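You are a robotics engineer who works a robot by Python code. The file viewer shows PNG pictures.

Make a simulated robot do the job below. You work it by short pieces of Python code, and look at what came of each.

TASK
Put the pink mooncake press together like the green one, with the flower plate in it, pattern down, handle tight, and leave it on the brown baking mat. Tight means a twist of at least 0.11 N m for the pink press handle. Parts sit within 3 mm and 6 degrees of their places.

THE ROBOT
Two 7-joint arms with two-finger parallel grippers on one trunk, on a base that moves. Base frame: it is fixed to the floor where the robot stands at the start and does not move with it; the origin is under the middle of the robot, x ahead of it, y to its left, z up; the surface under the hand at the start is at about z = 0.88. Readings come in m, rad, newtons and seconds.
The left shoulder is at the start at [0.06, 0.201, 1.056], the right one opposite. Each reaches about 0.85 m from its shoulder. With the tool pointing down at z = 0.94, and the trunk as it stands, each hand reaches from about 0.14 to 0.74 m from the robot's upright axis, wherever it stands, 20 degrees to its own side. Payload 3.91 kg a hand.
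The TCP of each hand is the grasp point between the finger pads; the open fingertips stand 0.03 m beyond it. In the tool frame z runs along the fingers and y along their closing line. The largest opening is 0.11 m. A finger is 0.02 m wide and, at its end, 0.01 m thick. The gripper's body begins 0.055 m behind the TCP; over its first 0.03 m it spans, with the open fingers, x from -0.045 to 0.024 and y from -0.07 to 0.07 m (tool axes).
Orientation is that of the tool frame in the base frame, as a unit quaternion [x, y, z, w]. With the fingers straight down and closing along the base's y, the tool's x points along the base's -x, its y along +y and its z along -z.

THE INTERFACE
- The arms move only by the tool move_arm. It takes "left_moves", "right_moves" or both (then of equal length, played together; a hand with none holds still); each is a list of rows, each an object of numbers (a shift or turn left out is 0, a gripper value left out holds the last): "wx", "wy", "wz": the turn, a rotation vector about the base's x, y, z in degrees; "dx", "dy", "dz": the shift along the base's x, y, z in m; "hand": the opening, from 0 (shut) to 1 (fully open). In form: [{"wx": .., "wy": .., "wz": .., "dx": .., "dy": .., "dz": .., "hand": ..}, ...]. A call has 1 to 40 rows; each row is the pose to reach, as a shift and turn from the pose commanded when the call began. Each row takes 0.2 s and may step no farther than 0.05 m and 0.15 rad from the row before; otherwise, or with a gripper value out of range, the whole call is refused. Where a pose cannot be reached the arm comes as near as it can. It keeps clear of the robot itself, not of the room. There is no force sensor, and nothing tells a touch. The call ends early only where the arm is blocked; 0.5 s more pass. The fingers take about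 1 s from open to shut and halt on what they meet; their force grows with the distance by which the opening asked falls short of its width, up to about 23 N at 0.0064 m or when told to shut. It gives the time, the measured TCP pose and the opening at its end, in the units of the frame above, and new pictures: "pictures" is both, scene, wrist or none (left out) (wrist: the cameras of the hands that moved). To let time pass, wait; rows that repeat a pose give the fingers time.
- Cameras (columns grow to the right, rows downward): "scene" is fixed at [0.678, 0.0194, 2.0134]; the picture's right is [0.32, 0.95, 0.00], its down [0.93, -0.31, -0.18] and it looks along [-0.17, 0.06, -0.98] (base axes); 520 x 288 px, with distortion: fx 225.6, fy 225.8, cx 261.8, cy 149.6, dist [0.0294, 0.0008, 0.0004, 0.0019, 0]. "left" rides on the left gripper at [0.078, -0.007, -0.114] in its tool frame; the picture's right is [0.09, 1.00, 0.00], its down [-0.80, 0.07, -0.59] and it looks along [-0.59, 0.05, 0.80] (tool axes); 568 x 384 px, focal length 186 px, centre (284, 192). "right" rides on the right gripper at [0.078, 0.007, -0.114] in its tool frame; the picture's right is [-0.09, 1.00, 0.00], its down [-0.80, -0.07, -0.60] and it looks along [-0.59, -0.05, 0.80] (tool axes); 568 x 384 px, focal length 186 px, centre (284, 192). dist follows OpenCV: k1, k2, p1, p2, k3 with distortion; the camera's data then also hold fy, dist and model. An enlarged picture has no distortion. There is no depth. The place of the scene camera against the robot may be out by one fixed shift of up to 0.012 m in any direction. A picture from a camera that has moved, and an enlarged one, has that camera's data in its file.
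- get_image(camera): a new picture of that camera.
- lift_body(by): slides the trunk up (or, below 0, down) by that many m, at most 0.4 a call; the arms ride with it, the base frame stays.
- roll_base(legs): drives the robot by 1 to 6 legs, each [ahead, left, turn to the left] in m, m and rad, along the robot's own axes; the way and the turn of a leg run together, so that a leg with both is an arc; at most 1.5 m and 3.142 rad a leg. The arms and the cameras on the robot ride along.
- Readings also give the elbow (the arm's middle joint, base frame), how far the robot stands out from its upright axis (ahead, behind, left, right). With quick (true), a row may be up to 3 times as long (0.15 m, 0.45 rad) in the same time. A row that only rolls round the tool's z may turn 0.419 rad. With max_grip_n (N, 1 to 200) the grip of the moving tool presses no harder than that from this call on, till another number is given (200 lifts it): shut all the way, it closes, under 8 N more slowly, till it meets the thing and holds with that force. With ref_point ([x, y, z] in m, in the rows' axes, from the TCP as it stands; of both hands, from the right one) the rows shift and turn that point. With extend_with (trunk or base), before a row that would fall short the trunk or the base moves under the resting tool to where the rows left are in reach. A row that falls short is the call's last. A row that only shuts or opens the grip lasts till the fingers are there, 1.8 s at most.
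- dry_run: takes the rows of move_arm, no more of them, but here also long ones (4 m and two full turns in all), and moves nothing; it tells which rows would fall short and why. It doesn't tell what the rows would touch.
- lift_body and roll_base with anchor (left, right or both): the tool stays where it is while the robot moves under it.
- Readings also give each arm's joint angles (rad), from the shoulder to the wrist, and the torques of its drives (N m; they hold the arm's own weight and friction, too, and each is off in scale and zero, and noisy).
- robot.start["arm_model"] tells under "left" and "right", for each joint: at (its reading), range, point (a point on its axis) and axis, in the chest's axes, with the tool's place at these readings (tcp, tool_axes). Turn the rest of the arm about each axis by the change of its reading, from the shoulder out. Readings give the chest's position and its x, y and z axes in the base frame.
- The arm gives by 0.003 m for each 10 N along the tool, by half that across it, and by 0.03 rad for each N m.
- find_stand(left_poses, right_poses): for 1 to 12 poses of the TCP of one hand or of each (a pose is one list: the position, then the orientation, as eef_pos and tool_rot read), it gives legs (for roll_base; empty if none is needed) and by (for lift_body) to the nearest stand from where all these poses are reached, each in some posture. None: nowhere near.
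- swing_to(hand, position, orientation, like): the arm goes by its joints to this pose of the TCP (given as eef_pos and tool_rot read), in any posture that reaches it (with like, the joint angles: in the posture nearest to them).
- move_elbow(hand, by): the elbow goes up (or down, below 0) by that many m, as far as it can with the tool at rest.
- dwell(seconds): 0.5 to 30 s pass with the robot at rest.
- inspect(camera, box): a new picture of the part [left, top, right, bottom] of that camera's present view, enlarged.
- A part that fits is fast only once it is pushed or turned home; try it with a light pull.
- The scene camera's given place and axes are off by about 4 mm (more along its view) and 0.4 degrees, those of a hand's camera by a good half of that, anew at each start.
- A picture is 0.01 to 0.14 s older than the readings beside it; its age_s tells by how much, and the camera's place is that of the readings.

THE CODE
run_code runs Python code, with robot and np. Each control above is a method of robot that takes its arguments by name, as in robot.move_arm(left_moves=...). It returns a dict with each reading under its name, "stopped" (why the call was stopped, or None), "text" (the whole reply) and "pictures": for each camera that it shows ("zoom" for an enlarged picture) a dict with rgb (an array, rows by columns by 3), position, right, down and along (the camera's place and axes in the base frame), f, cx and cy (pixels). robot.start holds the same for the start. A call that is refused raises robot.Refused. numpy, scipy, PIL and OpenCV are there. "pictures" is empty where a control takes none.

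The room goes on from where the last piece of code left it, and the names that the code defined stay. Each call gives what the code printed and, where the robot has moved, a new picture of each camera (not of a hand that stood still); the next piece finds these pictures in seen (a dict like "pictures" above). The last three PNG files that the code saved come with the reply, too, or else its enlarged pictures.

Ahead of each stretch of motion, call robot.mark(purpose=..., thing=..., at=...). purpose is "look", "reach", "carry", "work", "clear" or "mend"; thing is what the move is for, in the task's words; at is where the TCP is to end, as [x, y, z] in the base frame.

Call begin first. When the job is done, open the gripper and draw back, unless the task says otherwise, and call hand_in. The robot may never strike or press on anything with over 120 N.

Request:
begin()

```text
The code runs in /workdir/runs/start0.
time_s: 0.0
left_eef_pos: [0.4578, 0.2365, 1.1268]
left_tool_rot: [-0.001, 1.0, 0.0, -0.002]
left_width: 0.1103
left_joint angles: [-0.129, 0.276, 0.037, 1.466, -0.358, 1.466, 0.215]
left_joint torques: [-3.96, -9.96, 2.09, -5.82, 0.03, 0.06, -0.04]
left_elbow: [0.1511, 0.2988, 1.368]
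right_eef_pos: [0.4383, -0.0753, 1.1203]
right_tool_rot: [-0.001, 1.0, -0.001, -0.001]
right_width: 0.1098
right_joint angles: [-0.543, 0.414, -0.044, 1.475, -0.291, 1.431, 0.567]
right_joint torques: [-4.35, -10.55, 3.18, -6.09, 0.09, 0.18, 0.13]
right_elbow: [0.1737, -0.2415, 1.3708]
trunk travel left (down, up): [-0.5, 0.09]
robot x, y, heading: [-0.0002, -0.0001, 0.001]
stands out: [0.502, 0.287, 0.37, 0.313]
chest position: [0.002, -0.0013, 1.056]
chest axes: [[1.0, 0.0, -0.0017], [0.0, 1.0, -0.0004], [0.0017, 0.0004, 1.0]]
at 0 s; pictures: scene, right, left
```

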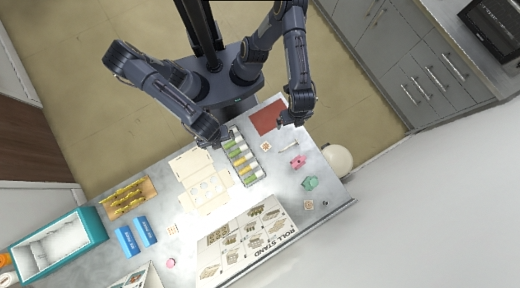

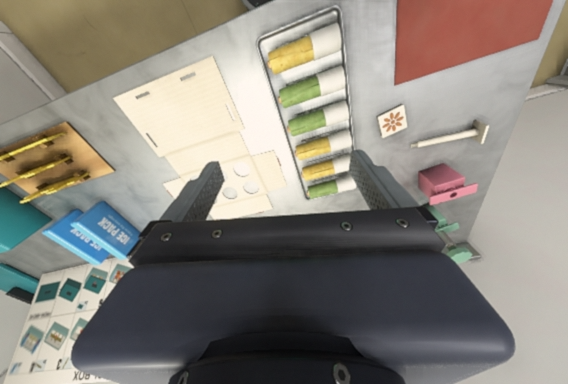

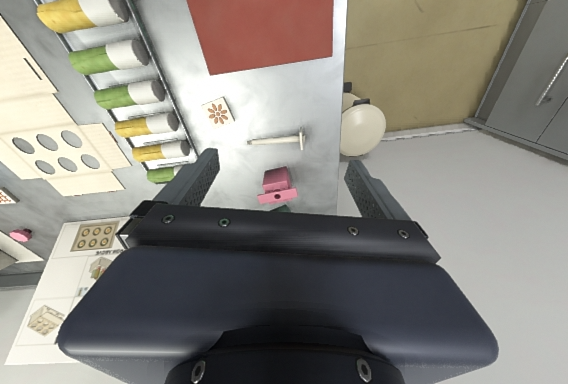

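```python
from PIL import Image
import cv2, json
print(robot.start.keys())
print(robot.start['arm_model'])
for k,v in robot.start['pictures'].items():
    print(k,{a:(b if a!='rgb' else b.shape) for a,b in v.items()})
z1=robot.inspect(camera='scene',box=[240,90,360,220])
print(z1['text'])
z2=robot.inspect(camera='left',box=[190,80,330,220])
z3=robot.inspect(camera='right',box=[360,90,520,280])
print({a:(b if a!='rgb' else b.shape) for a,b in z1['pictures']['zoom'].items()})
```

```text
dict_keys(['stopped', 'text', 'time_s', 'left_eef_pos', 'left_tool_rot', 'left_width', 'left_joint angles', 'left_joint torques', 'left_elbow', 'right_eef_pos', 'right_tool_rot', 'right_width', 'right_joint angles', 'right_joint torques', 'right_elbow', 'trunk travel left (down, up)', 'robot x, y, heading', 'stands out', 'chest position', 'chest axes', 'pictures', 'arm_model'])
{'left': {'at': [-0.12863, 0.27611, 0.03735, 1.46573, -0.35727, 1.46608, 0.21415], 'range': [[-2.25147, 2.25147], [-1.46608, 2.05949], [-2.56563, 2.56563], [0.03491, 2.6529], [-2.86234, 2.86234], [-2.00713, 2.00713], [-3.00197, 3.00197]], 'point': [[0.0584, 0.1459, -0.1508], [0.0582, 0.201, 0.0004], [0.0854, 0.2311, 0.0933], [0.149, 0.3013, 0.3101], [0.2461, 0.2802, 0.2999], [0.4523, 0.2353, 0.2782], [0.4525, 0.2354, 0.2082]], 'axis': [[-0.0016, 0.3426, 0.9395], [0.1288, 0.9317, -0.3395], [-0.2688, -0.2967, -0.9164], [0.1643, 0.9233, -0.3472], [-0.9721, 0.2114, 0.1022], [0.2126, 0.9771, 0.0008], [-0.0024, -0.0003, 1.0]], 'slides': [False, False, False, False, False, False, False], 'tcp': [0.4528, 0.2354, 0.0732], 'tool_axes': [[-1.0, 0.0001, -0.0024], [0.0, 1.0, 0.0003], [0.0024, 0.0003, -1.0]]}, 'right': {'at': [-0.54227, 0.41312, -0.04433, 1.47533, -0.29095, 1.43169, 0.56653], 'range': [[-2.25147, 2.25147], [-1.46608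, 2.05949], [-2.56563, 2.56563], [0.03491, 2.6529], [-2.86234, 2.86234], [-2.00713, 2.00713], [-3.00197, 3.00197]], 'point': [[0.0584, -0.1466, -0.1509], [0.0582, -0.2018, 0.0003], [0.0929, -0.214, 0.0948], [0.1738, -0.2423, 0.3153], [0.2573, -0.1892, 0.3016], [0.4347, -0.0765, 0.2727], [0.4348, -0.0764, 0.2027]], 'axis': [[0.0016, 0.3433, -0.9393], [-0.5165, 0.8045, 0.2931], [0.3422, -0.1198, 0.932], [-0.4812, 0.8296, 0.2834], [0.836, 0.5315, -0.1364], [-0.5367, 0.8438, -0.0009], [0.0024, 0.0005, -1.0]], 'slides': [False, False, False, False, False, False, False], 'tcp': [0.4352, -0.0764, 0.0677], 'tool_axes': [[-1.0, 0.0001, -0.0024], [0.0001, 1.0, 0.0005], [0.0024, 0.0005, -1.0]]}}
scene {'position': array([0.678 , 0.0194, 2.0134]), 'right': array([0.3184, 0.9479, 0.    ]), 'down': array([ 0.9317, -0.313 , -0.1844]), 'along': array([-0.1748,  0.0587, -0.9828]), 'f': 225.6, 'cx': 261.8, 'cy': 149.6, 'fy': 225.8, 'dist': array([0.0294, 0.0008, 0.0004, 0.0019, 0.    ]), 'model': 'radial', 'age_s': 0.093, 'rgb': (288, 520, 3)}
right {'position': array([ 0.3614, -0.0696,  1.2369]), 'right': array([ 0.0874,  0.9962, -0.001 ]), 'down': array([ 0.802 , -0.0697,  0.5933]), 'along': array([ 0.5909, -0.0526, -0.805 ]), 'f': 185.6, 'cx': 284.0, 'cy': 192.0, 'age_s': 0.077, 'rgb': (384, 568, 3)}
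left {'position': array([0.377 , 0.2282, 1.2425]), 'right': array([-8.710e-02,  9.962e-01, -5.000e-04]), 'down': array([0.8016, 0.0705, 0.5936]), 'along': array([ 0.5915,  0.0513, -0.8047]), 'f': 185.6, 'cx': 284.0, 'cy': 192.0, 'age_s': 0.073, 'rgb': (384, 568, 3)}
2.23 times; it has an f, cx and cy of its own
{'position': array([0.678 , 0.0194, 2.0134]), 'right': array([0.3184, 0.9479, 0.    ]), 'down': array([ 0.9317, -0.313 , -0.1844]), 'along': array([-0.1748,  0.0587, -0.9828]), 'f': 503.1, 'cx': 175.6, 'cy': 132.5, 'age_s': 0.093, 'rgb': (289, 520, 3)}
at 0 s; pictures: 002_zoom.png, 003_zoom.png, 004_zoom.png
```

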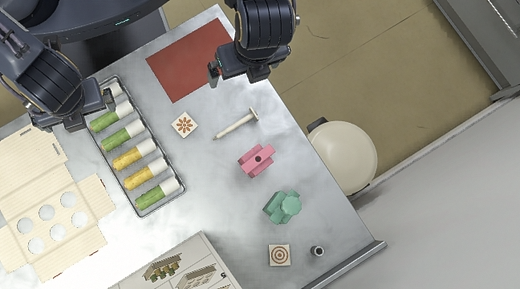

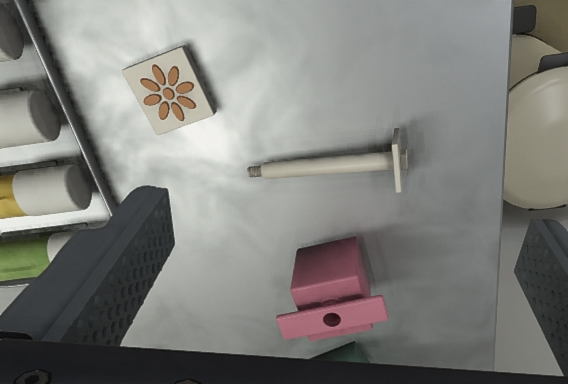

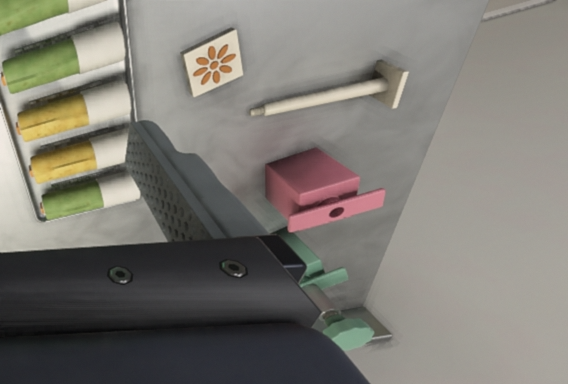

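```python
Z={}
def zoom(cam,box,name=None,scale=2):
    r=robot.inspect(camera=cam,box=box)
    p=r['pictures']['zoom']
    if name:
        Z[name]=p
        im=Image.fromarray(p['rgb'])
        im=im.resize((im.width*scale,im.height*scale),Image.LANCZOS)
        im.save(name+'.png')
    return p
zoom('scene',[280,168,340,216],'s1')
zoom('scene',[256,130,316,178],'s2')
zoom('scene',[140,222,200,270],'s3')
```

```text
at 0 s; pictures: s1.png, s2.png, s3.png
```

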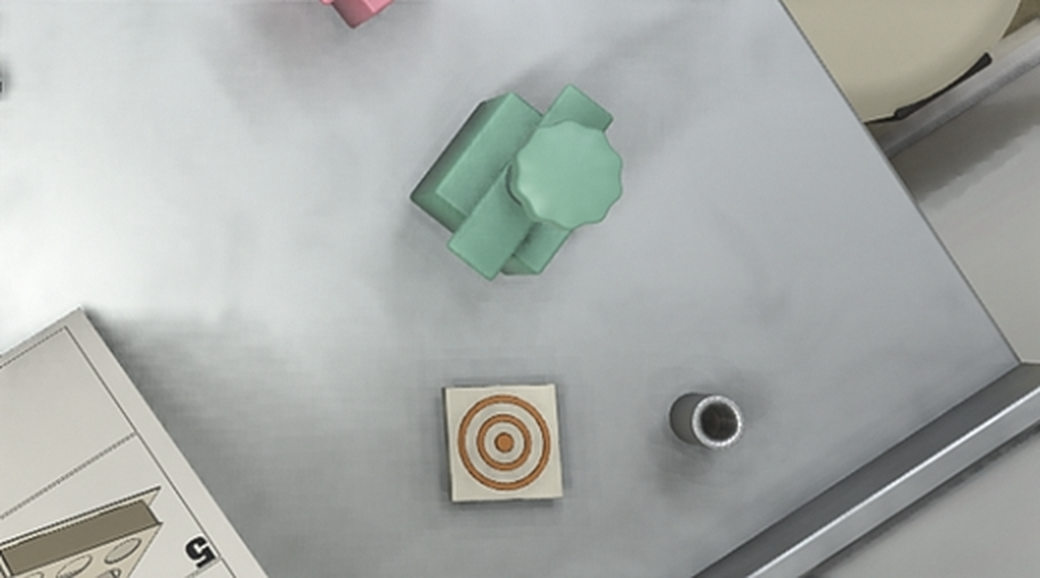

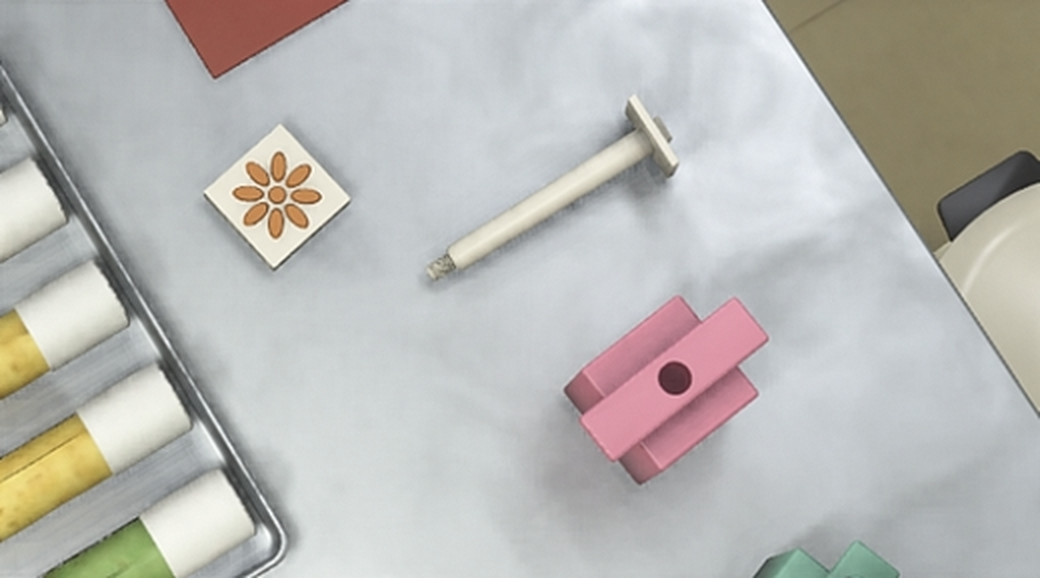

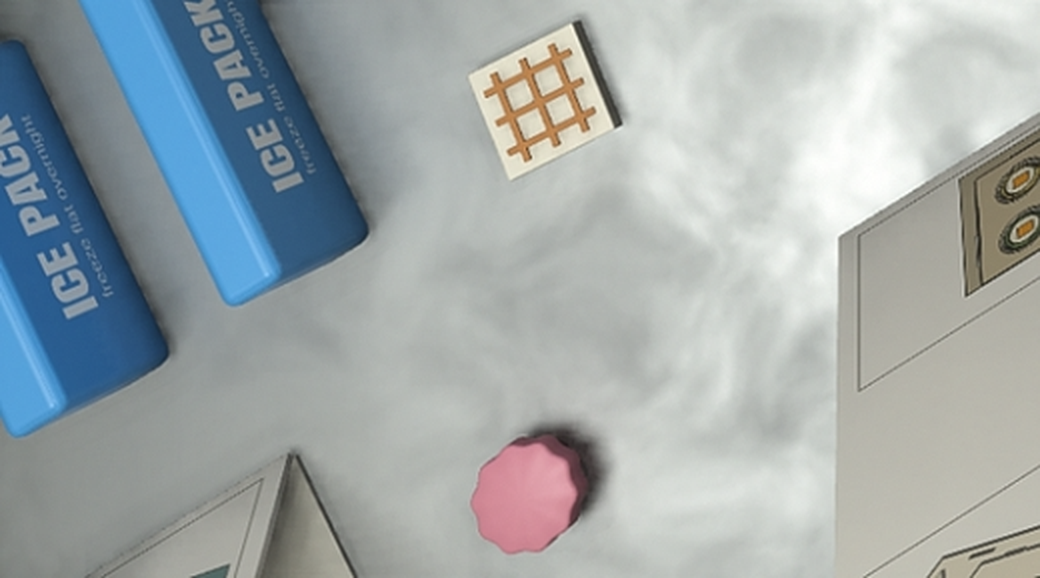

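```python
zoom('left',[240,110,320,164],'l1')
zoom('left',[240,160,320,214],'l2')
zoom('right',[440,110,500,150],'r1')
```

```text
at 0 s; pictures: l1.png, l2.png, r1.png
```

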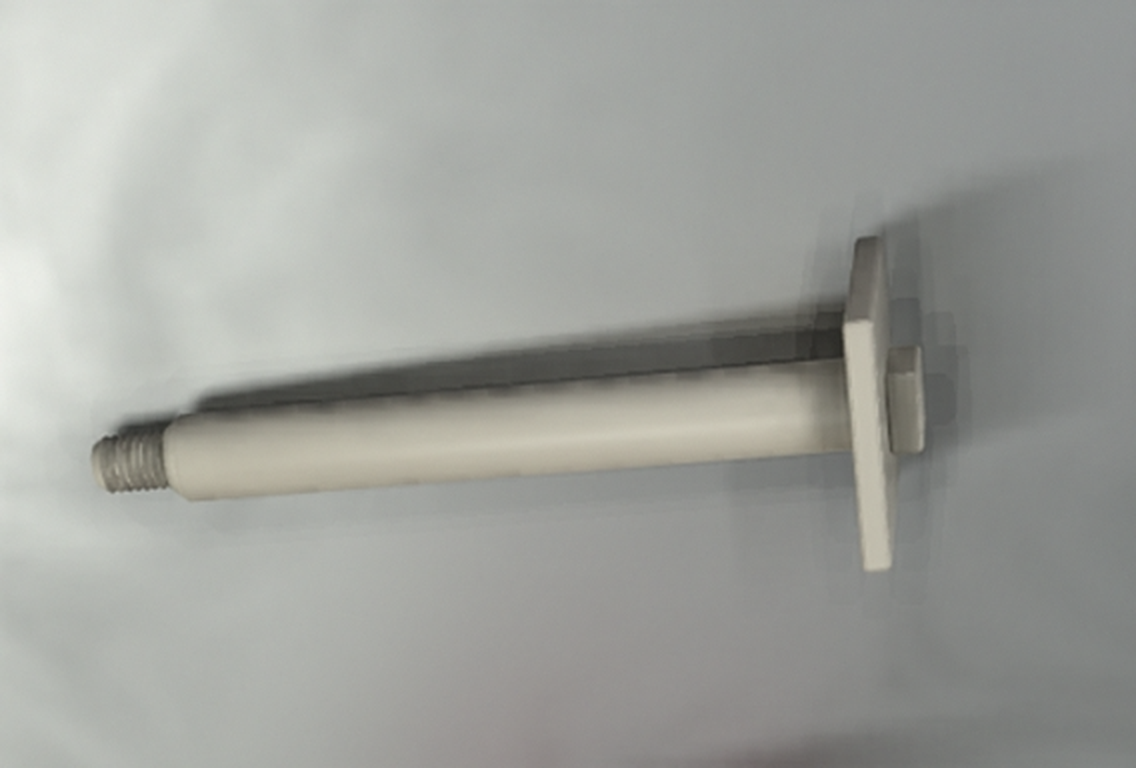

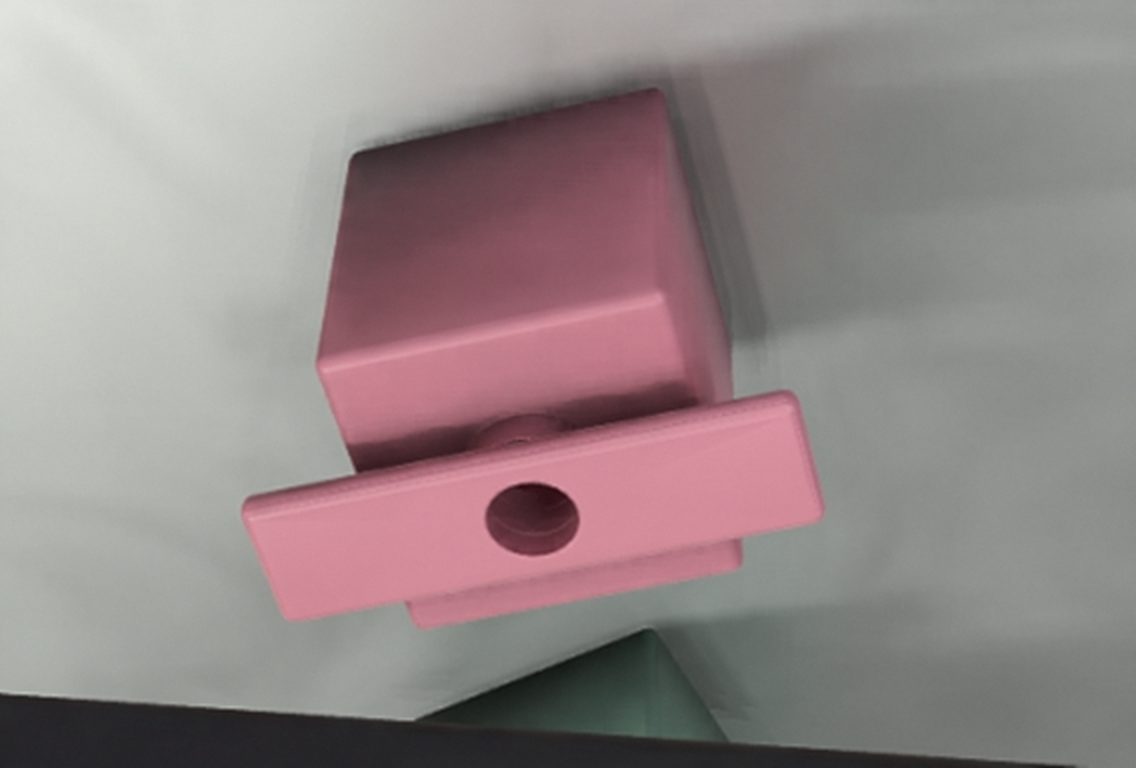

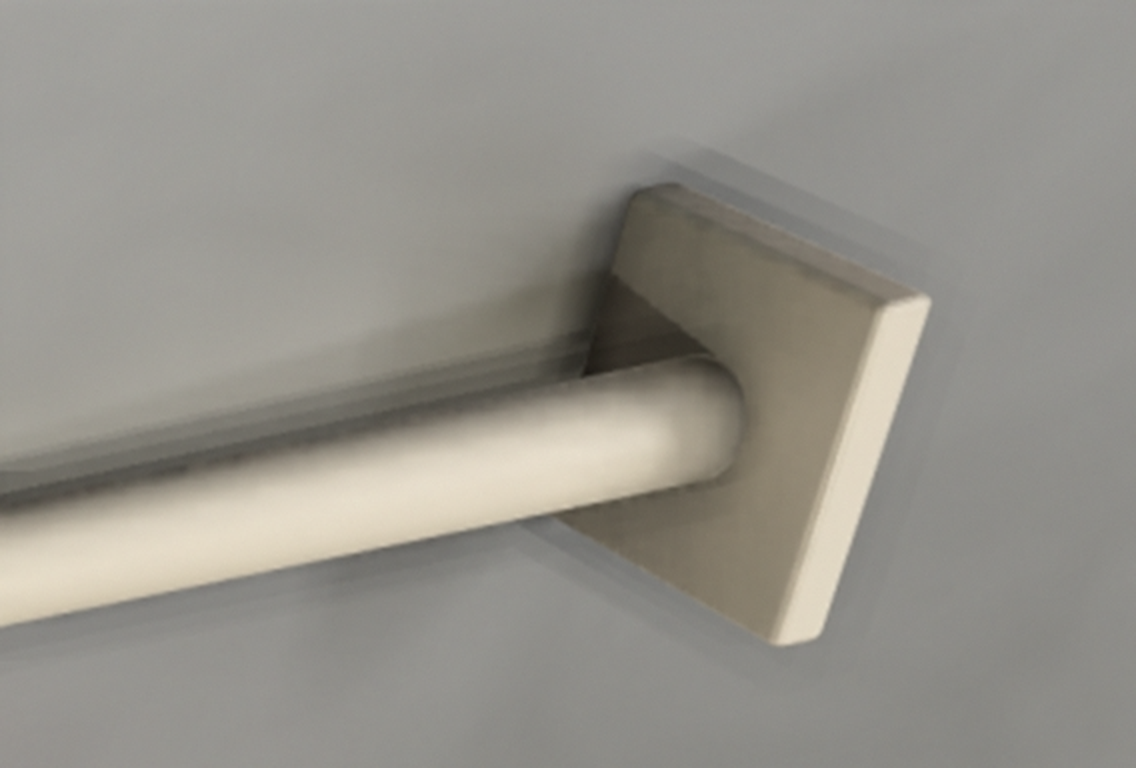

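```python
zoom('right',[410,200,500,270],'r2')
zoom('left',[185,88,250,132],'l3')
zoom('scene',[100,60,380,288],'s4')
```

```text
at 0 s; pictures: r2.png, l3.png, s4.png
```

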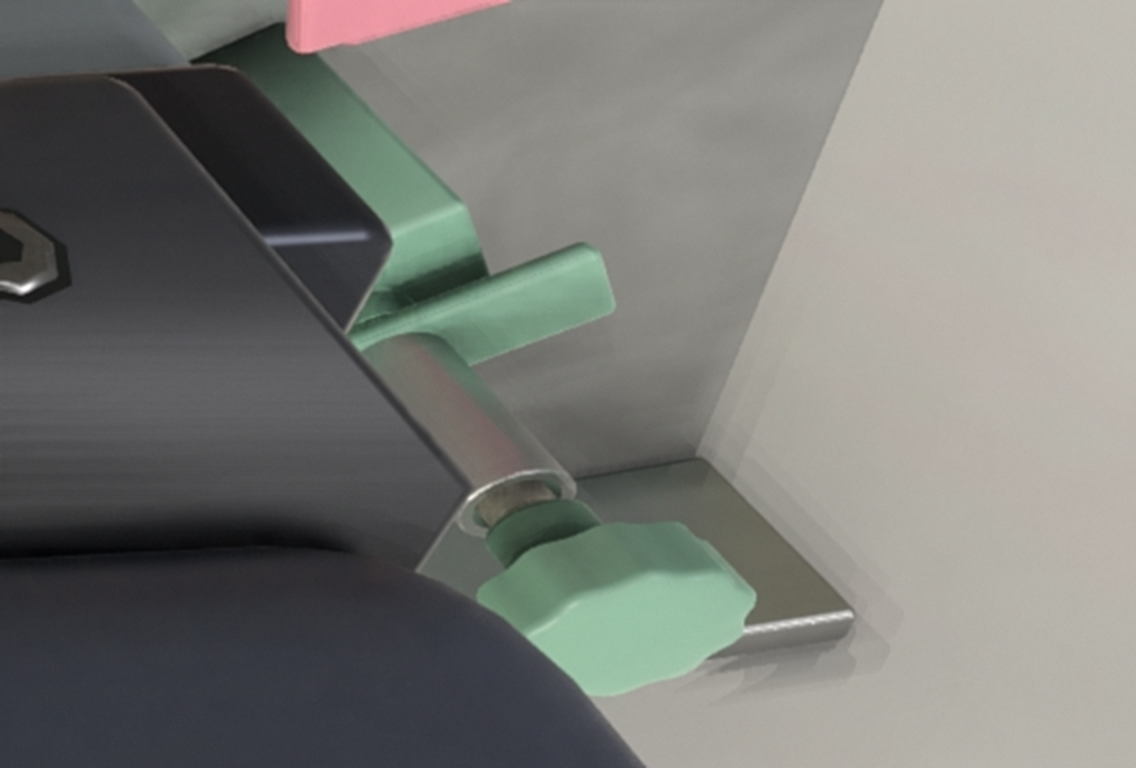

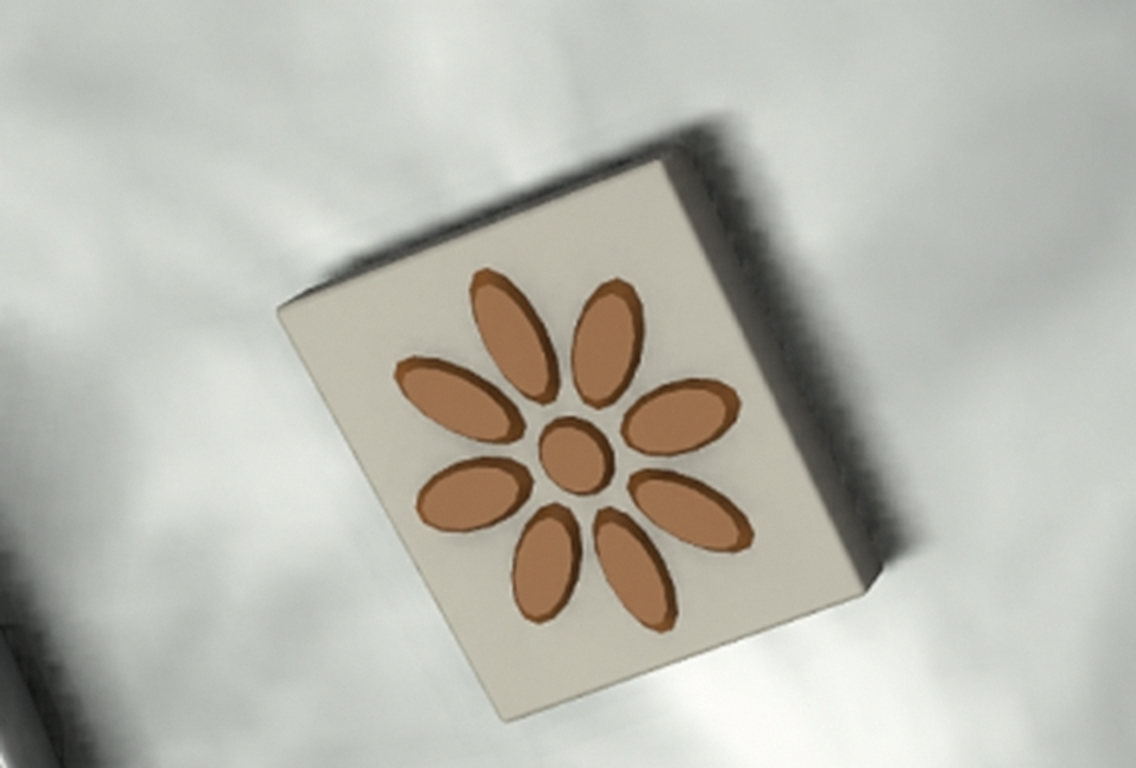

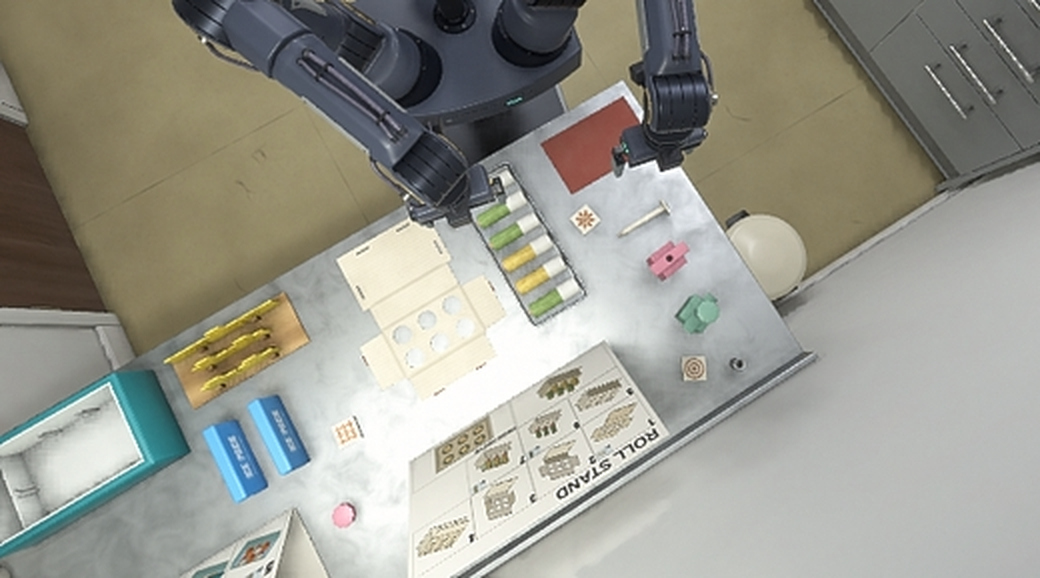

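```python
from scipy.spatial.transform import Rotation as Rot
np.set_printoptions(precision=4,suppress=True,linewidth=150)
def ray(p,u,v,s=1):
    # u,v in pixels of picture scaled by s
    u=(u+0.5)/s-0.5; v=(v+0.5)/s-0.5
    x=(u-p['cx'])/p['f']; y=(v-p['cy'])/p.get('fy',p['f'])
    if 'dist' in p:
        K=np.array([[p['f'],0,p['cx']],[0,p['fy'],p['cy']],[0,0,1]])
        x,y=cv2.undistortPoints(np.array([[[u,v]]],float),K,np.array(p['dist']))[0,0]
    d=p['along']+x*p['right']+y*p['down']
    return np.array(p['position']),d/np.linalg.norm(d)
def onz(p,u,v,z,s=2):
    o,d=ray(p,u,v,s); return o+d*(z-o[2])/d[2]
def tri(*obs,s=2):
    A=np.zeros((3,3));b=np.zeros(3);R=[]
    for (p,u,v) in obs:
        o,d=ray(p,u,v,s);M=np.eye(3)-np.outer(d,d);A+=M;b+=M@o;R.append((M,o))
    X=np.linalg.solve(A,b)
    return X,np.array([np.linalg.norm(M@(X-o)) for M,o in R])
def proj(p,X,s=2):
    d=np.array(X)-p['position'];z=d@p['along']
    u=p['cx']+p['f']*(d@p['right'])/z; v=p['cy']+p['f']*(d@p['down'])/z
    return np.stack([(u+.5)*s-.5,(v+.5)*s-.5],-1)
for k in Z: print(k,Z[k]['f'],Z[k]['cx'],Z[k]['cy'],Z[k]['position'],Z[k]['along'])
zoom('right',[365,95,425,145],'r3')
zoom('right',[408,155,488,215],'r4')
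zoom('right',[400,110,500,160],'r5')
```

```text
s1 1361.1 -29.2 -110.4 [0.678  0.0194 2.0134] [-0.1748  0.0587 -0.9828]
s2 1358.8 114.7 117.9 [0.678  0.0194 2.0134] [-0.1748  0.0587 -0.9828]
s3 1370.5 813.0 -435.0 [0.678  0.0194 2.0134] [-0.1748  0.0587 -0.9828]
l1 1317.6 312.4 582.5 [0.377  0.2282 1.2425] [ 0.5915  0.0513 -0.8047]
l2 1317.6 312.4 227.5 [0.377  0.2282 1.2425] [ 0.5915  0.0513 -0.8047]
r1 1756.8 -1476.8 778.9 [ 0.3614 -0.0696  1.2369] [ 0.5909 -0.0526 -0.805 ]
r2 1018.0 -654.1 -43.9 [ 0.3614 -0.0696  1.2369] [ 0.5909 -0.0526 -0.805 ]
l3 1619.6 864.4 907.6 [0.377  0.2282 1.2425] [ 0.5915  0.0513 -0.8047]
s4 288.4 287.5 113.9 [0.678  0.0194 2.0134] [-0.1748  0.0587 -0.9828]
at 0 s; pictures: r3.png, r4.png, r5.png
```

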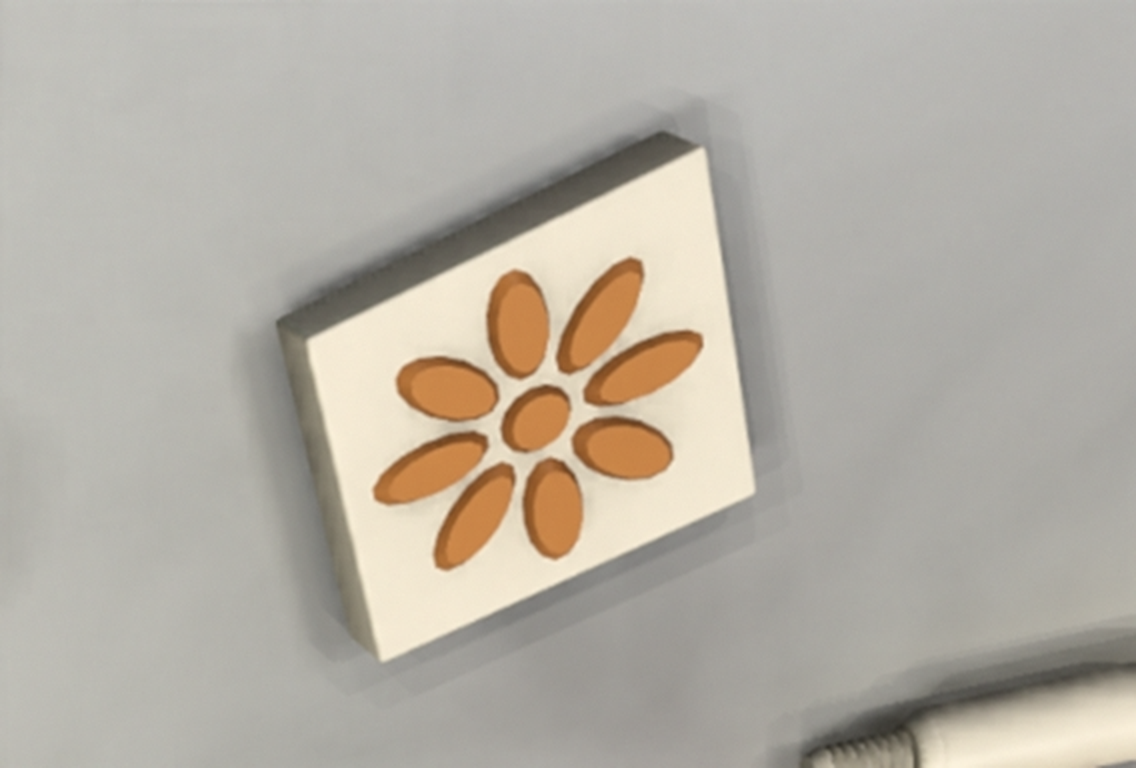

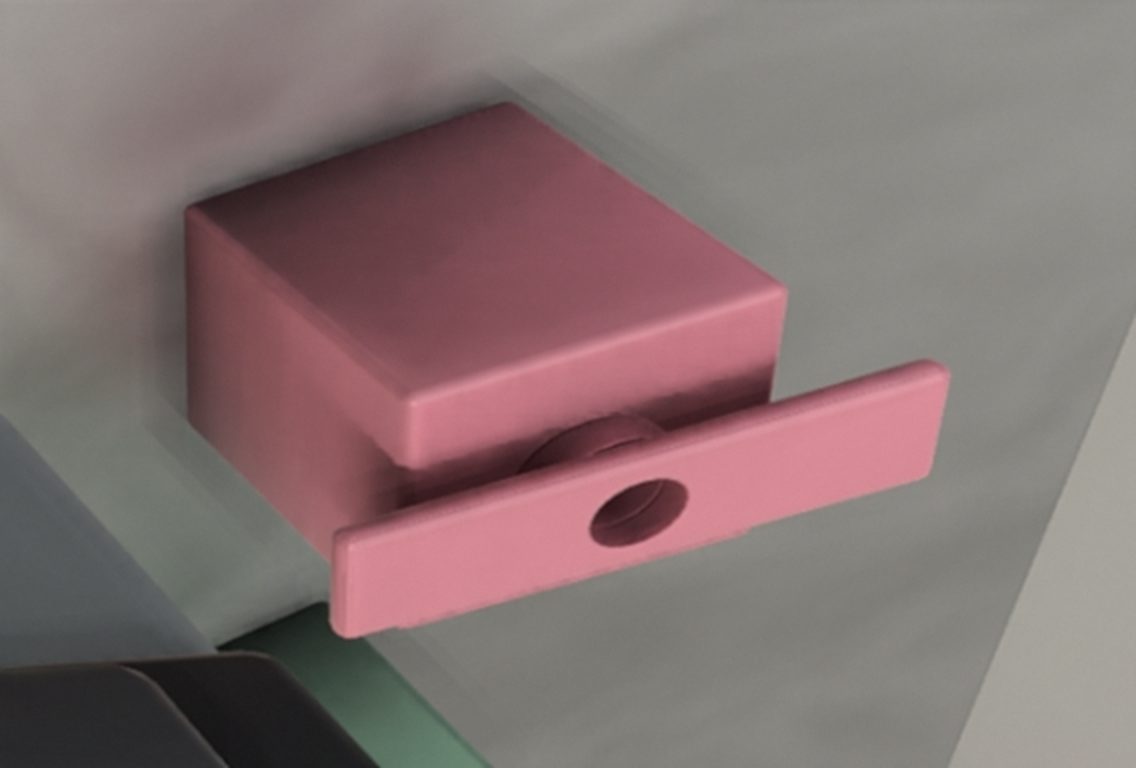

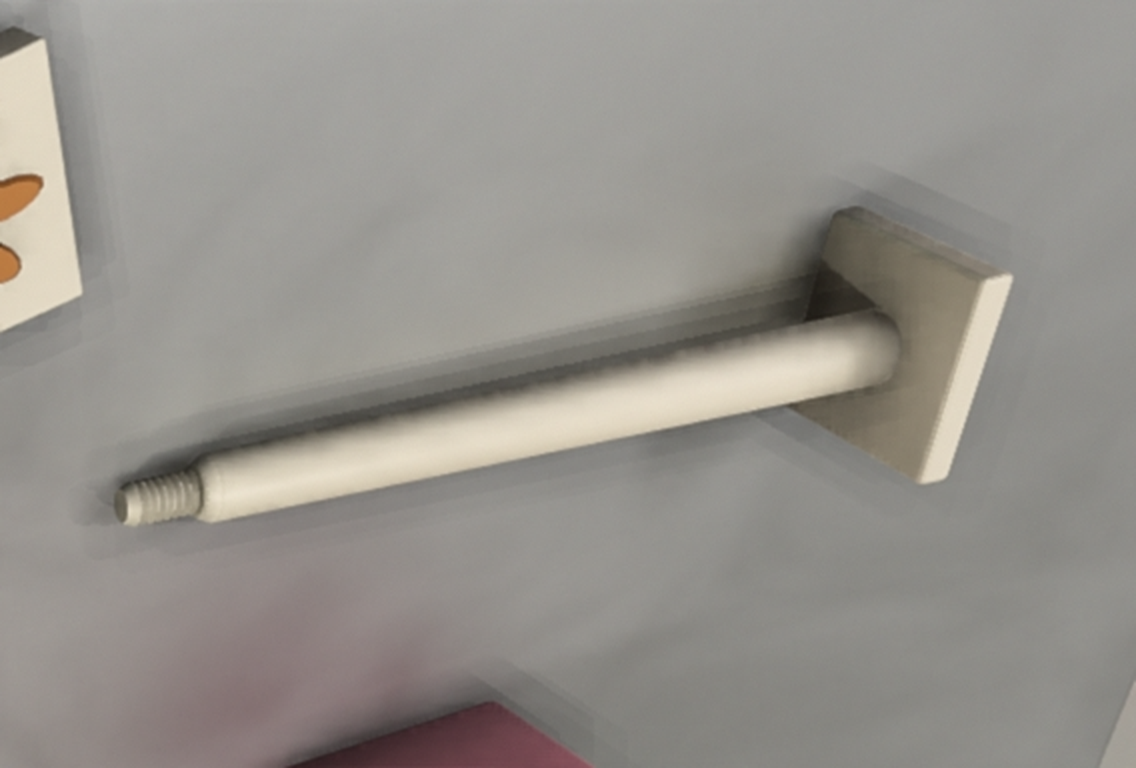

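```python
l1,l2,l3,r1,r2,r3,r4,r5,s1,s2,s3=[Z[k] for k in 'l1 l2 l3 r1 r2 r3 r4 r5 s1 s2 s3'.split()]
def T(name,*o):
    X,e=tri(*o[:2]); 
    s=''
    if len(o)>2:
        s=' scene@z '+str(onz(o[2][0],o[2][1],o[2][2],X[2]))
    print(name,X,e,s); return X
P=[T('plate A',(l3,277,310),(r3,308,339),(s2,205,194)),
T('plate B',(l3,661,159),(r3,704,147),(s2,280,123)),
T('plate C',(l3,866,594),(r3,755,492),(s2,350,199)),
T('plate D',(l3,504,722),(r3,381,662),(s2,274,268))]
P=np.array(P);print('c',P.mean(0),[np.linalg.norm(P[i]-P[(i+1)%4]) for i in range(4)])
print('bottom B',T('Bb',(l3,683,148),(r3,664,131)))
T('hole',(l2,532,519),(r4,639,512),(s2,675,378))
T('sl bot near-right',(l2,350,155),(r4,186,208))
T('sl bot near-left',(l2,662,88),(r4,510,101))
T('sl top near-right',(l2,320,366),(r4,411,401))
T('sl top near-left',(l2,662,297),(r4,786,289))
T('fl a',(l2,246,507),(r4,346,541),(s2,581,420))
T('fl b',(l2,797,398),(r4,948,372),(s2,738,297))
T('fl c',(l2,825,520),(r4,930,476),(s2,769,339))
T('fl d',(l2,287,621),(r4,346,638),(s2,612,461))
T('tip',(l1,94,465),(r5,121,505),(s2,428,273))
T('shoulder',(l1,166,459),(r5,198,491))
T('head top near rod side',(l1,845,321),(r5,986,279),(s2,628,101))
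T('head top near boss side',(l1,873,320),(r5,1012,274),(s2,636,96))
T('head top far rod side',(l1,865,570),(r5,920,483))
T('head top far boss side',(l1,890,568),(r5,945,478))
T('head bot near rod side',(l1,858,238),(r5,836,212))
T('head bot near boss side',(l1,877,237),(r5,860,207))
print('knob',onz(s3,526,496,0.905),'tube',onz(s1,717,420,0.925),onz(s1,693,417,0.88),'green',onz(s1,566,174,1.03),'ring plate',onz(s1,504,442,0.888))
```

```text
plate A [0.4624 0.0889 0.8918] [0.0017 0.0017]  scene@z [0.458  0.0822 0.8918]
plate B [0.4453 0.1287 0.8915] [0.0017 0.0017]  scene@z [0.4389 0.1221 0.8915]
plate C [0.4852 0.1458 0.8916] [0.0015 0.0015]  scene@z [0.4794 0.1394 0.8916]
plate D [0.5023 0.106  0.8918] [0.0017 0.0017]  scene@z [0.4972 0.0996 0.8918]
c [0.4738 0.1174 0.8917] [np.float64(0.04331561415860583), np.float64(0.04332783164474123), np.float64(0.04338980087049027), np.float64(0.04331011730680683)]
Bb [0.4456 0.1287 0.8829] [0.0015 0.0015] 
bottom B [0.4456 0.1287 0.8829]
hole [0.6032 0.2346 0.9532] [0.0012 0.0012]  scene@z [0.5989 0.2305 0.9532]
sl bot near-right [0.5879 0.2031 0.884 ] [0.0015 0.0015] 
sl bot near-left [0.5725 0.2506 0.8828] [0.0014 0.0014] 
sl top near-right [0.5884 0.2038 0.9413] [0.0014 0.0014] 
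sl top near-left [0.5725 0.25   0.9417] [0.0012 0.0012] 
fl a [0.6064 0.1947 0.9514] [0.0015 0.0015]  scene@z [0.6026 0.1901 0.9514]
fl b [0.5814 0.269  0.9515] [0.0018 0.0018]  scene@z [0.5764 0.2657 0.9515]
fl c [0.6006 0.2754 0.9524] [0.0013 0.0013]  scene@z [0.5961 0.2712 0.9524]
fl d [0.6254 0.2008 0.9527] [0.0013 0.0013]  scene@z [0.6217 0.1959 0.9527]
tip [0.5245 0.166  0.8878] [0.0014 0.0014]  scene@z [0.5192 0.1606 0.8878]
shoulder [0.5217 0.1764 0.8905] [0.0015 0.0015] 
head top near rod side [0.4861 0.2649 0.9155] [0.0014 0.0014]  scene@z [0.4812 0.2597 0.9155]
head top near boss side [0.4857 0.2684 0.9155] [0.0014 0.0014]  scene@z [0.4802 0.2636 0.9155]
head top far rod side [0.5187 0.2721 0.9156] [0.0014 0.0014] 
head top far boss side [0.518  0.2753 0.9158] [0.0014 0.0014] 
head bot near rod side [0.4855 0.2687 0.883 ] [0.0015 0.0015] 
head bot near boss side [0.4848 0.2711 0.8841] [0.0014 0.0014] 
knob [ 0.8446 -0.4734  0.905 ] tube [0.8212 0.2898 0.925 ] [0.8229 0.2921 0.88  ] green [0.7103 0.244  1.03  ] ring plate [0.8068 0.2146 0.888 ]
at 0 s; pictures: none, as the robot has not moved
```

```python
b1=zoom('scene',[200,50,330,150],'b1')
b2=zoom('right',[100,0,400,120],'b2')
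b3=zoom('scene',[20,190,200,288],'b3')
```

```text
at 0 s; pictures: b1.png, b2.png, b3.png
```

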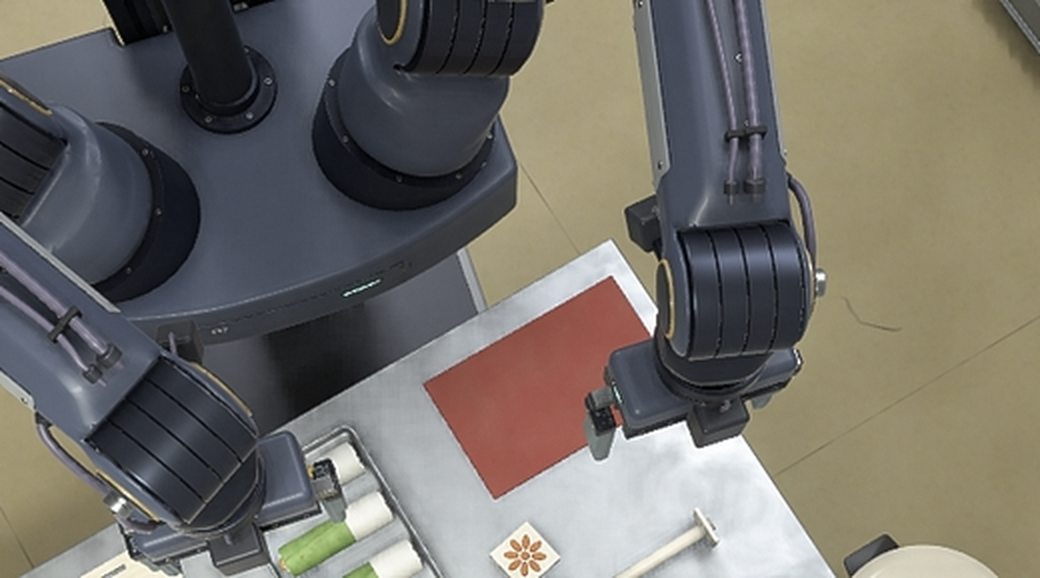

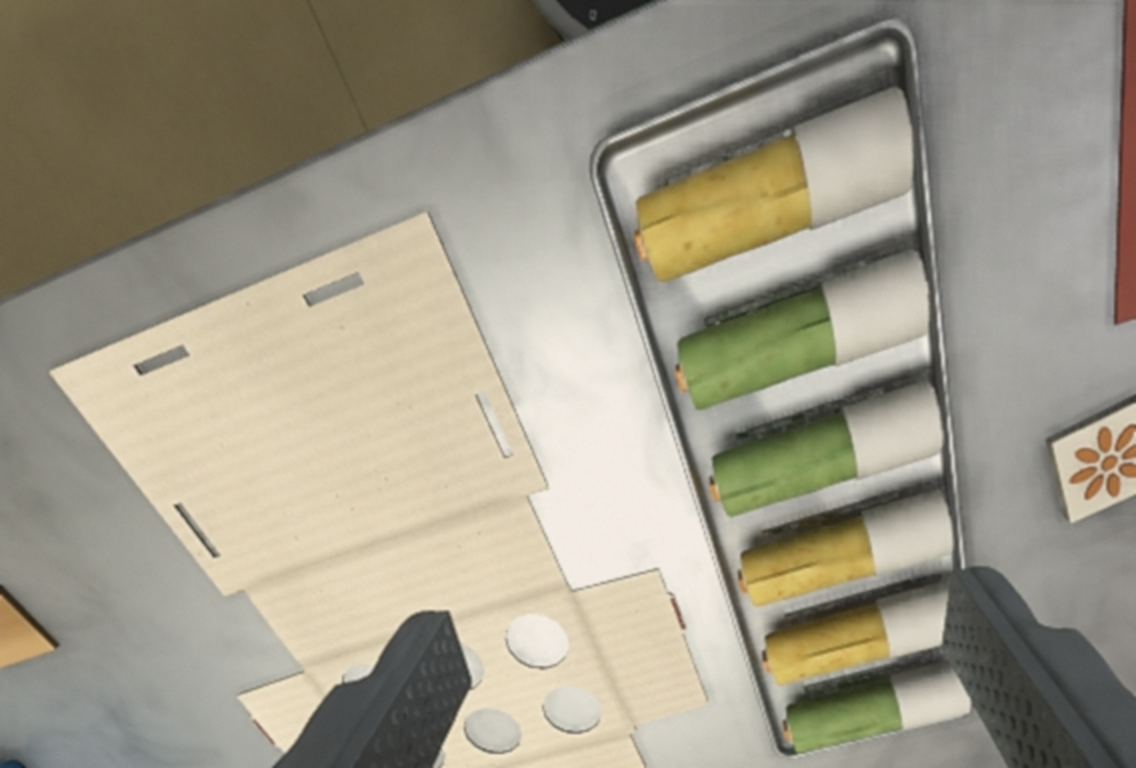

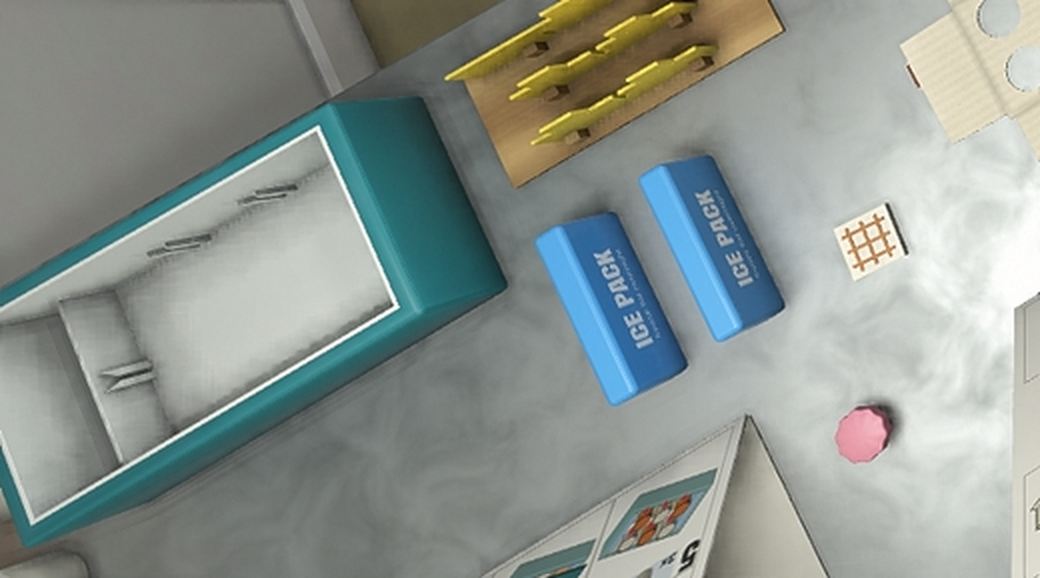

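```python
zt=0.883
for n,uv in dict(corner=(611,240),edge=(20,565),edgeL=(830,565),mat1=(424,384),mat2=(611,276),mat3=(496,499)).items(): print(n,onz(b1,*uv,zt))
for n,uv in dict(ch1=(517,205),ch2=(370,297),ch3=(200,342),ch4=(497,110)).items(): print(n,onz(b1,*uv,0.85),onz(b1,*uv,0.9))
for n,uv in dict(bs=(467,247),bs2=(487,308)).items(): print(n,onz(b1,*uv,0.2),onz(b1,*uv,0.3))
for uv in [(0,300),(660,0)]: print('edge r',onz(b2,*uv,zt))
for uv in [(530,0),(560,40)]: print('base r',onz(b2,*uv,0.2),onz(b2,*uv,0.3))
s4=Z['s4']
for n,uv in dict(card1=(411,461),card2=(605,341),tray1=(585,296),tray2=(536,325),tray3=(503,163),backcorner=(812,353),card3=(292,510)).items(): print(n,onz(s4,*uv,zt))
for n,uv in dict(ice1=(785,310),ice2=(712,156),ice3=(690,370)).items(): print(n,onz(b3,*uv,zt))
qd=[0,1,0,0]
print(robot.find_stand(right_poses=[[0.845,-0.473,0.925]+qd]))
print(robot.find_stand(left_poses=[[0.822,0.29,0.94]+qd]))
```

```text
corner [0.2103 0.282  0.883 ]
edge [ 0.3328 -0.312   0.883 ]
edgeL [0.5595 0.3628 0.883 ]
mat1 [0.2876 0.0758 0.883 ]
mat2 [0.2436 0.2703 0.883 ]
mat3 [0.4095 0.1035 0.883 ]
ch1 [0.1344 0.2166 0.85  ] [0.1578 0.2081 0.9   ]
ch2 [0.1785 0.0557 0.85  ] [0.2    0.0541 0.9   ]
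ch3 [ 0.1704 -0.1083  0.85  ] [ 0.1923 -0.1028  0.9   ]
ch4 [0.0347 0.2299 0.85  ] [0.0624 0.2208 0.9   ]
bs [-0.1296  0.2353  0.2   ] [-0.0851  0.2234  0.3   ]
bs2 [-0.0297  0.2332  0.2   ] [0.0093 0.2214 0.3   ]
edge r [ 0.3664 -0.373   0.883 ]
edge r [ 0.3006 -0.0779  0.883 ]
base r [ 0.1713 -0.2286  0.2   ] [ 0.1897 -0.2133  0.3   ]
base r [ 0.2037 -0.2036  0.2   ] [ 0.2189 -0.1907  0.3   ]
card1 [ 0.7959 -0.3419  0.883 ]
card2 [0.7041 0.0705 0.883 ]
tray1 [0.6103 0.0617 0.883 ]
tray2 [ 0.6329 -0.046   0.883 ]
tray3 [ 0.3016 -0.01    0.883 ]
backcorner [0.8517 0.4391 0.883 ]
card3 [ 0.8084 -0.5707  0.883 ]
ice1 [ 0.738  -0.5187  0.883 ]
ice2 [ 0.6033 -0.5469  0.883 ]
ice3 [ 0.7578 -0.6008  0.883 ]
{'stopped': None, 'text': 'legs: [[0.3, -0.225, 0.0]]\nby: -0.1', 'legs': [[0.3, -0.225, 0.0]], 'by': -0.1, 'pictures': {}}
{'stopped': None, 'text': 'legs: [[0.225, 0.0, 0.0], [0.0, 0.0, -0.524]]\nby: -0.1', 'legs': [[0.225, 0.0, 0.0], [0.0, 0.0, -0.524]], 'by': -0.1, 'pictures': {}}
at 0 s; pictures: scene
```

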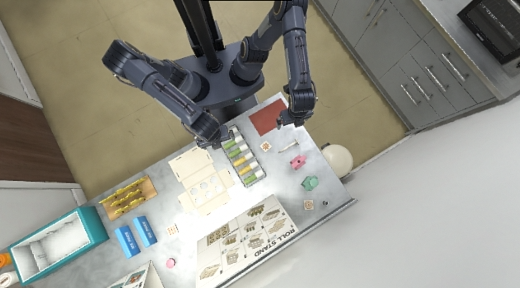

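```python
S=robot.start
for h in ['left','right']:
    print(S[h+'_eef_pos'],S[h+'_tool_rot'],S[h+'_width'])
    R=Rot.from_quat(S[h+'_tool_rot']).as_matrix(); p=S['pictures'][h]
    print('cam in tool',R.T@(p['position']-np.array(S[h+'_eef_pos'])),R.T@p['right'],R.T@p['down'],R.T@p['along'])
g=robot.get_image(camera='left'); print(g.keys()); print(g['text'])
def unit(v): v=np.array(v,float); return v/np.linalg.norm(v)
def az(a,el=0): a=np.radians(a);el=np.radians(el); return np.array([np.cos(a)*np.cos(el),np.sin(a)*np.cos(el),np.sin(el)])
def frame(z,x):
    z=unit(z); x=np.array(x,float); x=unit(x-z*(x@z)); return np.stack([x,np.cross(z,x),z],1)
ST=dict(S)
def pose(h): return np.array(ST[h+'_eef_pos'],float),Rot.from_quat(ST[h+'_tool_rot']).as_matrix()
from scipy.interpolate import PchipInterpolator
from scipy.spatial.transform import RotationSpline,Slerp
def curve(h,wps,start=None):
    """wps: list of (pos,R,hand or None). dense, corner-rounded path"""
    p0,R0=start or pose(h)
    Ps=[p0]+[np.array(w[0],float) for w in wps]; Rs=[R0]+[w[1] for w in wps]
    L=[0]
    for i in range(len(wps)):
        L.append(L[-1]+max(np.linalg.norm(Ps[i+1]-Ps[i])/0.05,Rot.from_matrix(Rs[i+1]@Rs[i].T).magnitude()/0.15,1e-3))
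    L=np.array(L); return L,PchipInterpolator(L,np.array(Ps)),Slerp(L,Rot.from_matrix(np.array(Rs))),p0,R0
def rows_for(h,wps,n=None,speed=0.8,start=None,ease=True):
    L,fp,fr,p0,R0=curve(h,wps,start)
    def build(n):
        u=np.arange(1,n+1)/n
        if ease and n>3:
            v=np.minimum(1,np.minimum(np.arange(1,n+1)/2.0,np.arange(n,0,-1)/3.0)); u=np.cumsum(v)/v.sum()
        s=np.clip(u*L[-1],0,L[-1]); P=fp(s); Rr=fr(s)
        PP=np.vstack([p0,P]); RR=Rot.concatenate([Rot.from_matrix(R0[None]),Rr])
        worst=max(np.linalg.norm(np.diff(PP,axis=0),axis=1).max()/0.05,(RR[1:]*RR[:-1].inv()).magnitude().max()/0.15)
        rows=[]
        for k in range(n):
            d=P[k]-p0; w=np.degrees((Rr[k]*Rot.from_matrix(R0).inv()).as_rotvec())
            r=dict(dx=float(d[0]),dy=float(d[1]),dz=float(d[2]),wx=float(w[0]),wy=float(w[1]),wz=float(w[2]))
            i=min(np.searchsorted(L,s[k]-1e-9)-1,len(wps)-1); i=max(i,0)
            if len(wps[i])>2 and wps[i][2] is not None: r['hand']=float(np.clip(wps[i][2]/0.11,0,1))
            rows.append(r)
        return rows,worst
    if n: return build(n)[0]
    n=1
    while True:
        rows,w=build(n)
        if w<=speed: return rows
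        n+=1
LOG=[]
def upd(r):
    for k,v in r.items():
        if k not in('pictures','text'): ST[k]=v
    LOG.append({k:v for k,v in r.items() if k!='pictures'})
    if r.get('stopped'): print('STOPPED',r['stopped'],r['text'])
    return r
def plan(left=None,right=None,speed=0.8,n=None):
    W={h:w for h,w in(('left',left),('right',right)) if w}
    n=n or max(len(rows_for(h,w,speed=speed)) for h,w in W.items())
    return {h+'_moves':rows_for(h,w,n=n) for h,w in W.items()}
def show(*hs):
    for h in hs or('left','right'):
        p,R=pose(h); print(h,p,'z',R[:,2],'x',R[:,0],'w',ST[h+'_width'],'\n   q',ST[h+'_joint angles'],'tq',ST[h+'_joint torques'])
def go(left=None,right=None,speed=0.8,n=None,**kw):
    a=plan(left,right,speed,n); r=upd(robot.move_arm(**a,**kw))
    print('rows',len(list(a.values())[0]),'t',ST['time_s']); show(*[k[:-6] for k in a]); return r
def dry(left=None,right=None):
    a={}
    for h,w in(('left',left),('right',right)):
        if w:
            p0,R0=pose(h); a[h+'_moves']=[dict(zip(['dx','dy','dz','wx','wy','wz'],map(float,np.r_[np.array(x[0])-p0,np.degrees(Rot.from_matrix(x[1]@R0.T).as_rotvec())]))) for x in w]
    print(robot.dry_run(**a)['text'])
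DN=np.array([0,0,-1.]);UP=-DN
Rpick=frame(DN,az(113.2))
Rho_l=frame(az(-78),DN); Rho_r=frame(az(102),az(192))
hdir=az(102.2); Rpl=frame(np.sin(np.radians(45))*hdir+np.cos(np.radians(45))*DN,hdir)
Rins=frame(np.sin(np.radians(51.5))*-hdir+np.cos(np.radians(51.5))*DN,DN)
H=np.array([0.45,0.06,1.08])
dry(left=[([0.474,0.117,0.98],Rpick),([0.474,0.117,0.914],Rpick),([0.46,0.11,1.0],Rpick),(H-0.025*Rho_l[:,2],Rho_l),([0.46,0.2,1.08],frame(DN,hdir)),([0.516,0.205,0.912],Rpl),([0.45,0.2,1.05],frame(DN,hdir)),([0.322,0.207,0.96],Rins)])
dry(right=[(H-0.1*Rho_r[:,2],Rho_r),(H-0.025*Rho_r[:,2],Rho_r),([0.326,0.187,1.0],frame(DN,az(192))),([0.326,0.187,0.915],frame(DN,az(192)))])
```

```text
[0.4578, 0.2365, 1.1268] [-0.001, 1.0, 0.0, -0.002] 0.1103
cam in tool [ 0.0813 -0.0081 -0.1154] [0.0851 0.9964 0.0008] [-0.7994  0.0689 -0.5968] [-0.5948  0.0501  0.8023]
[0.4383, -0.0753, 1.1203] [-0.001, 1.0, -0.001, -0.001] 0.1098
cam in tool [ 0.0771  0.0056 -0.1165] [-0.0894  0.996  -0.0012] [-0.8007 -0.0725 -0.5948] [-0.5924 -0.0522  0.8039]
dict_keys(['stopped', 'text', 'taken', 'pictures'])
taken
every row is in reach
every row is in reach
at 0 s; pictures: scene
```

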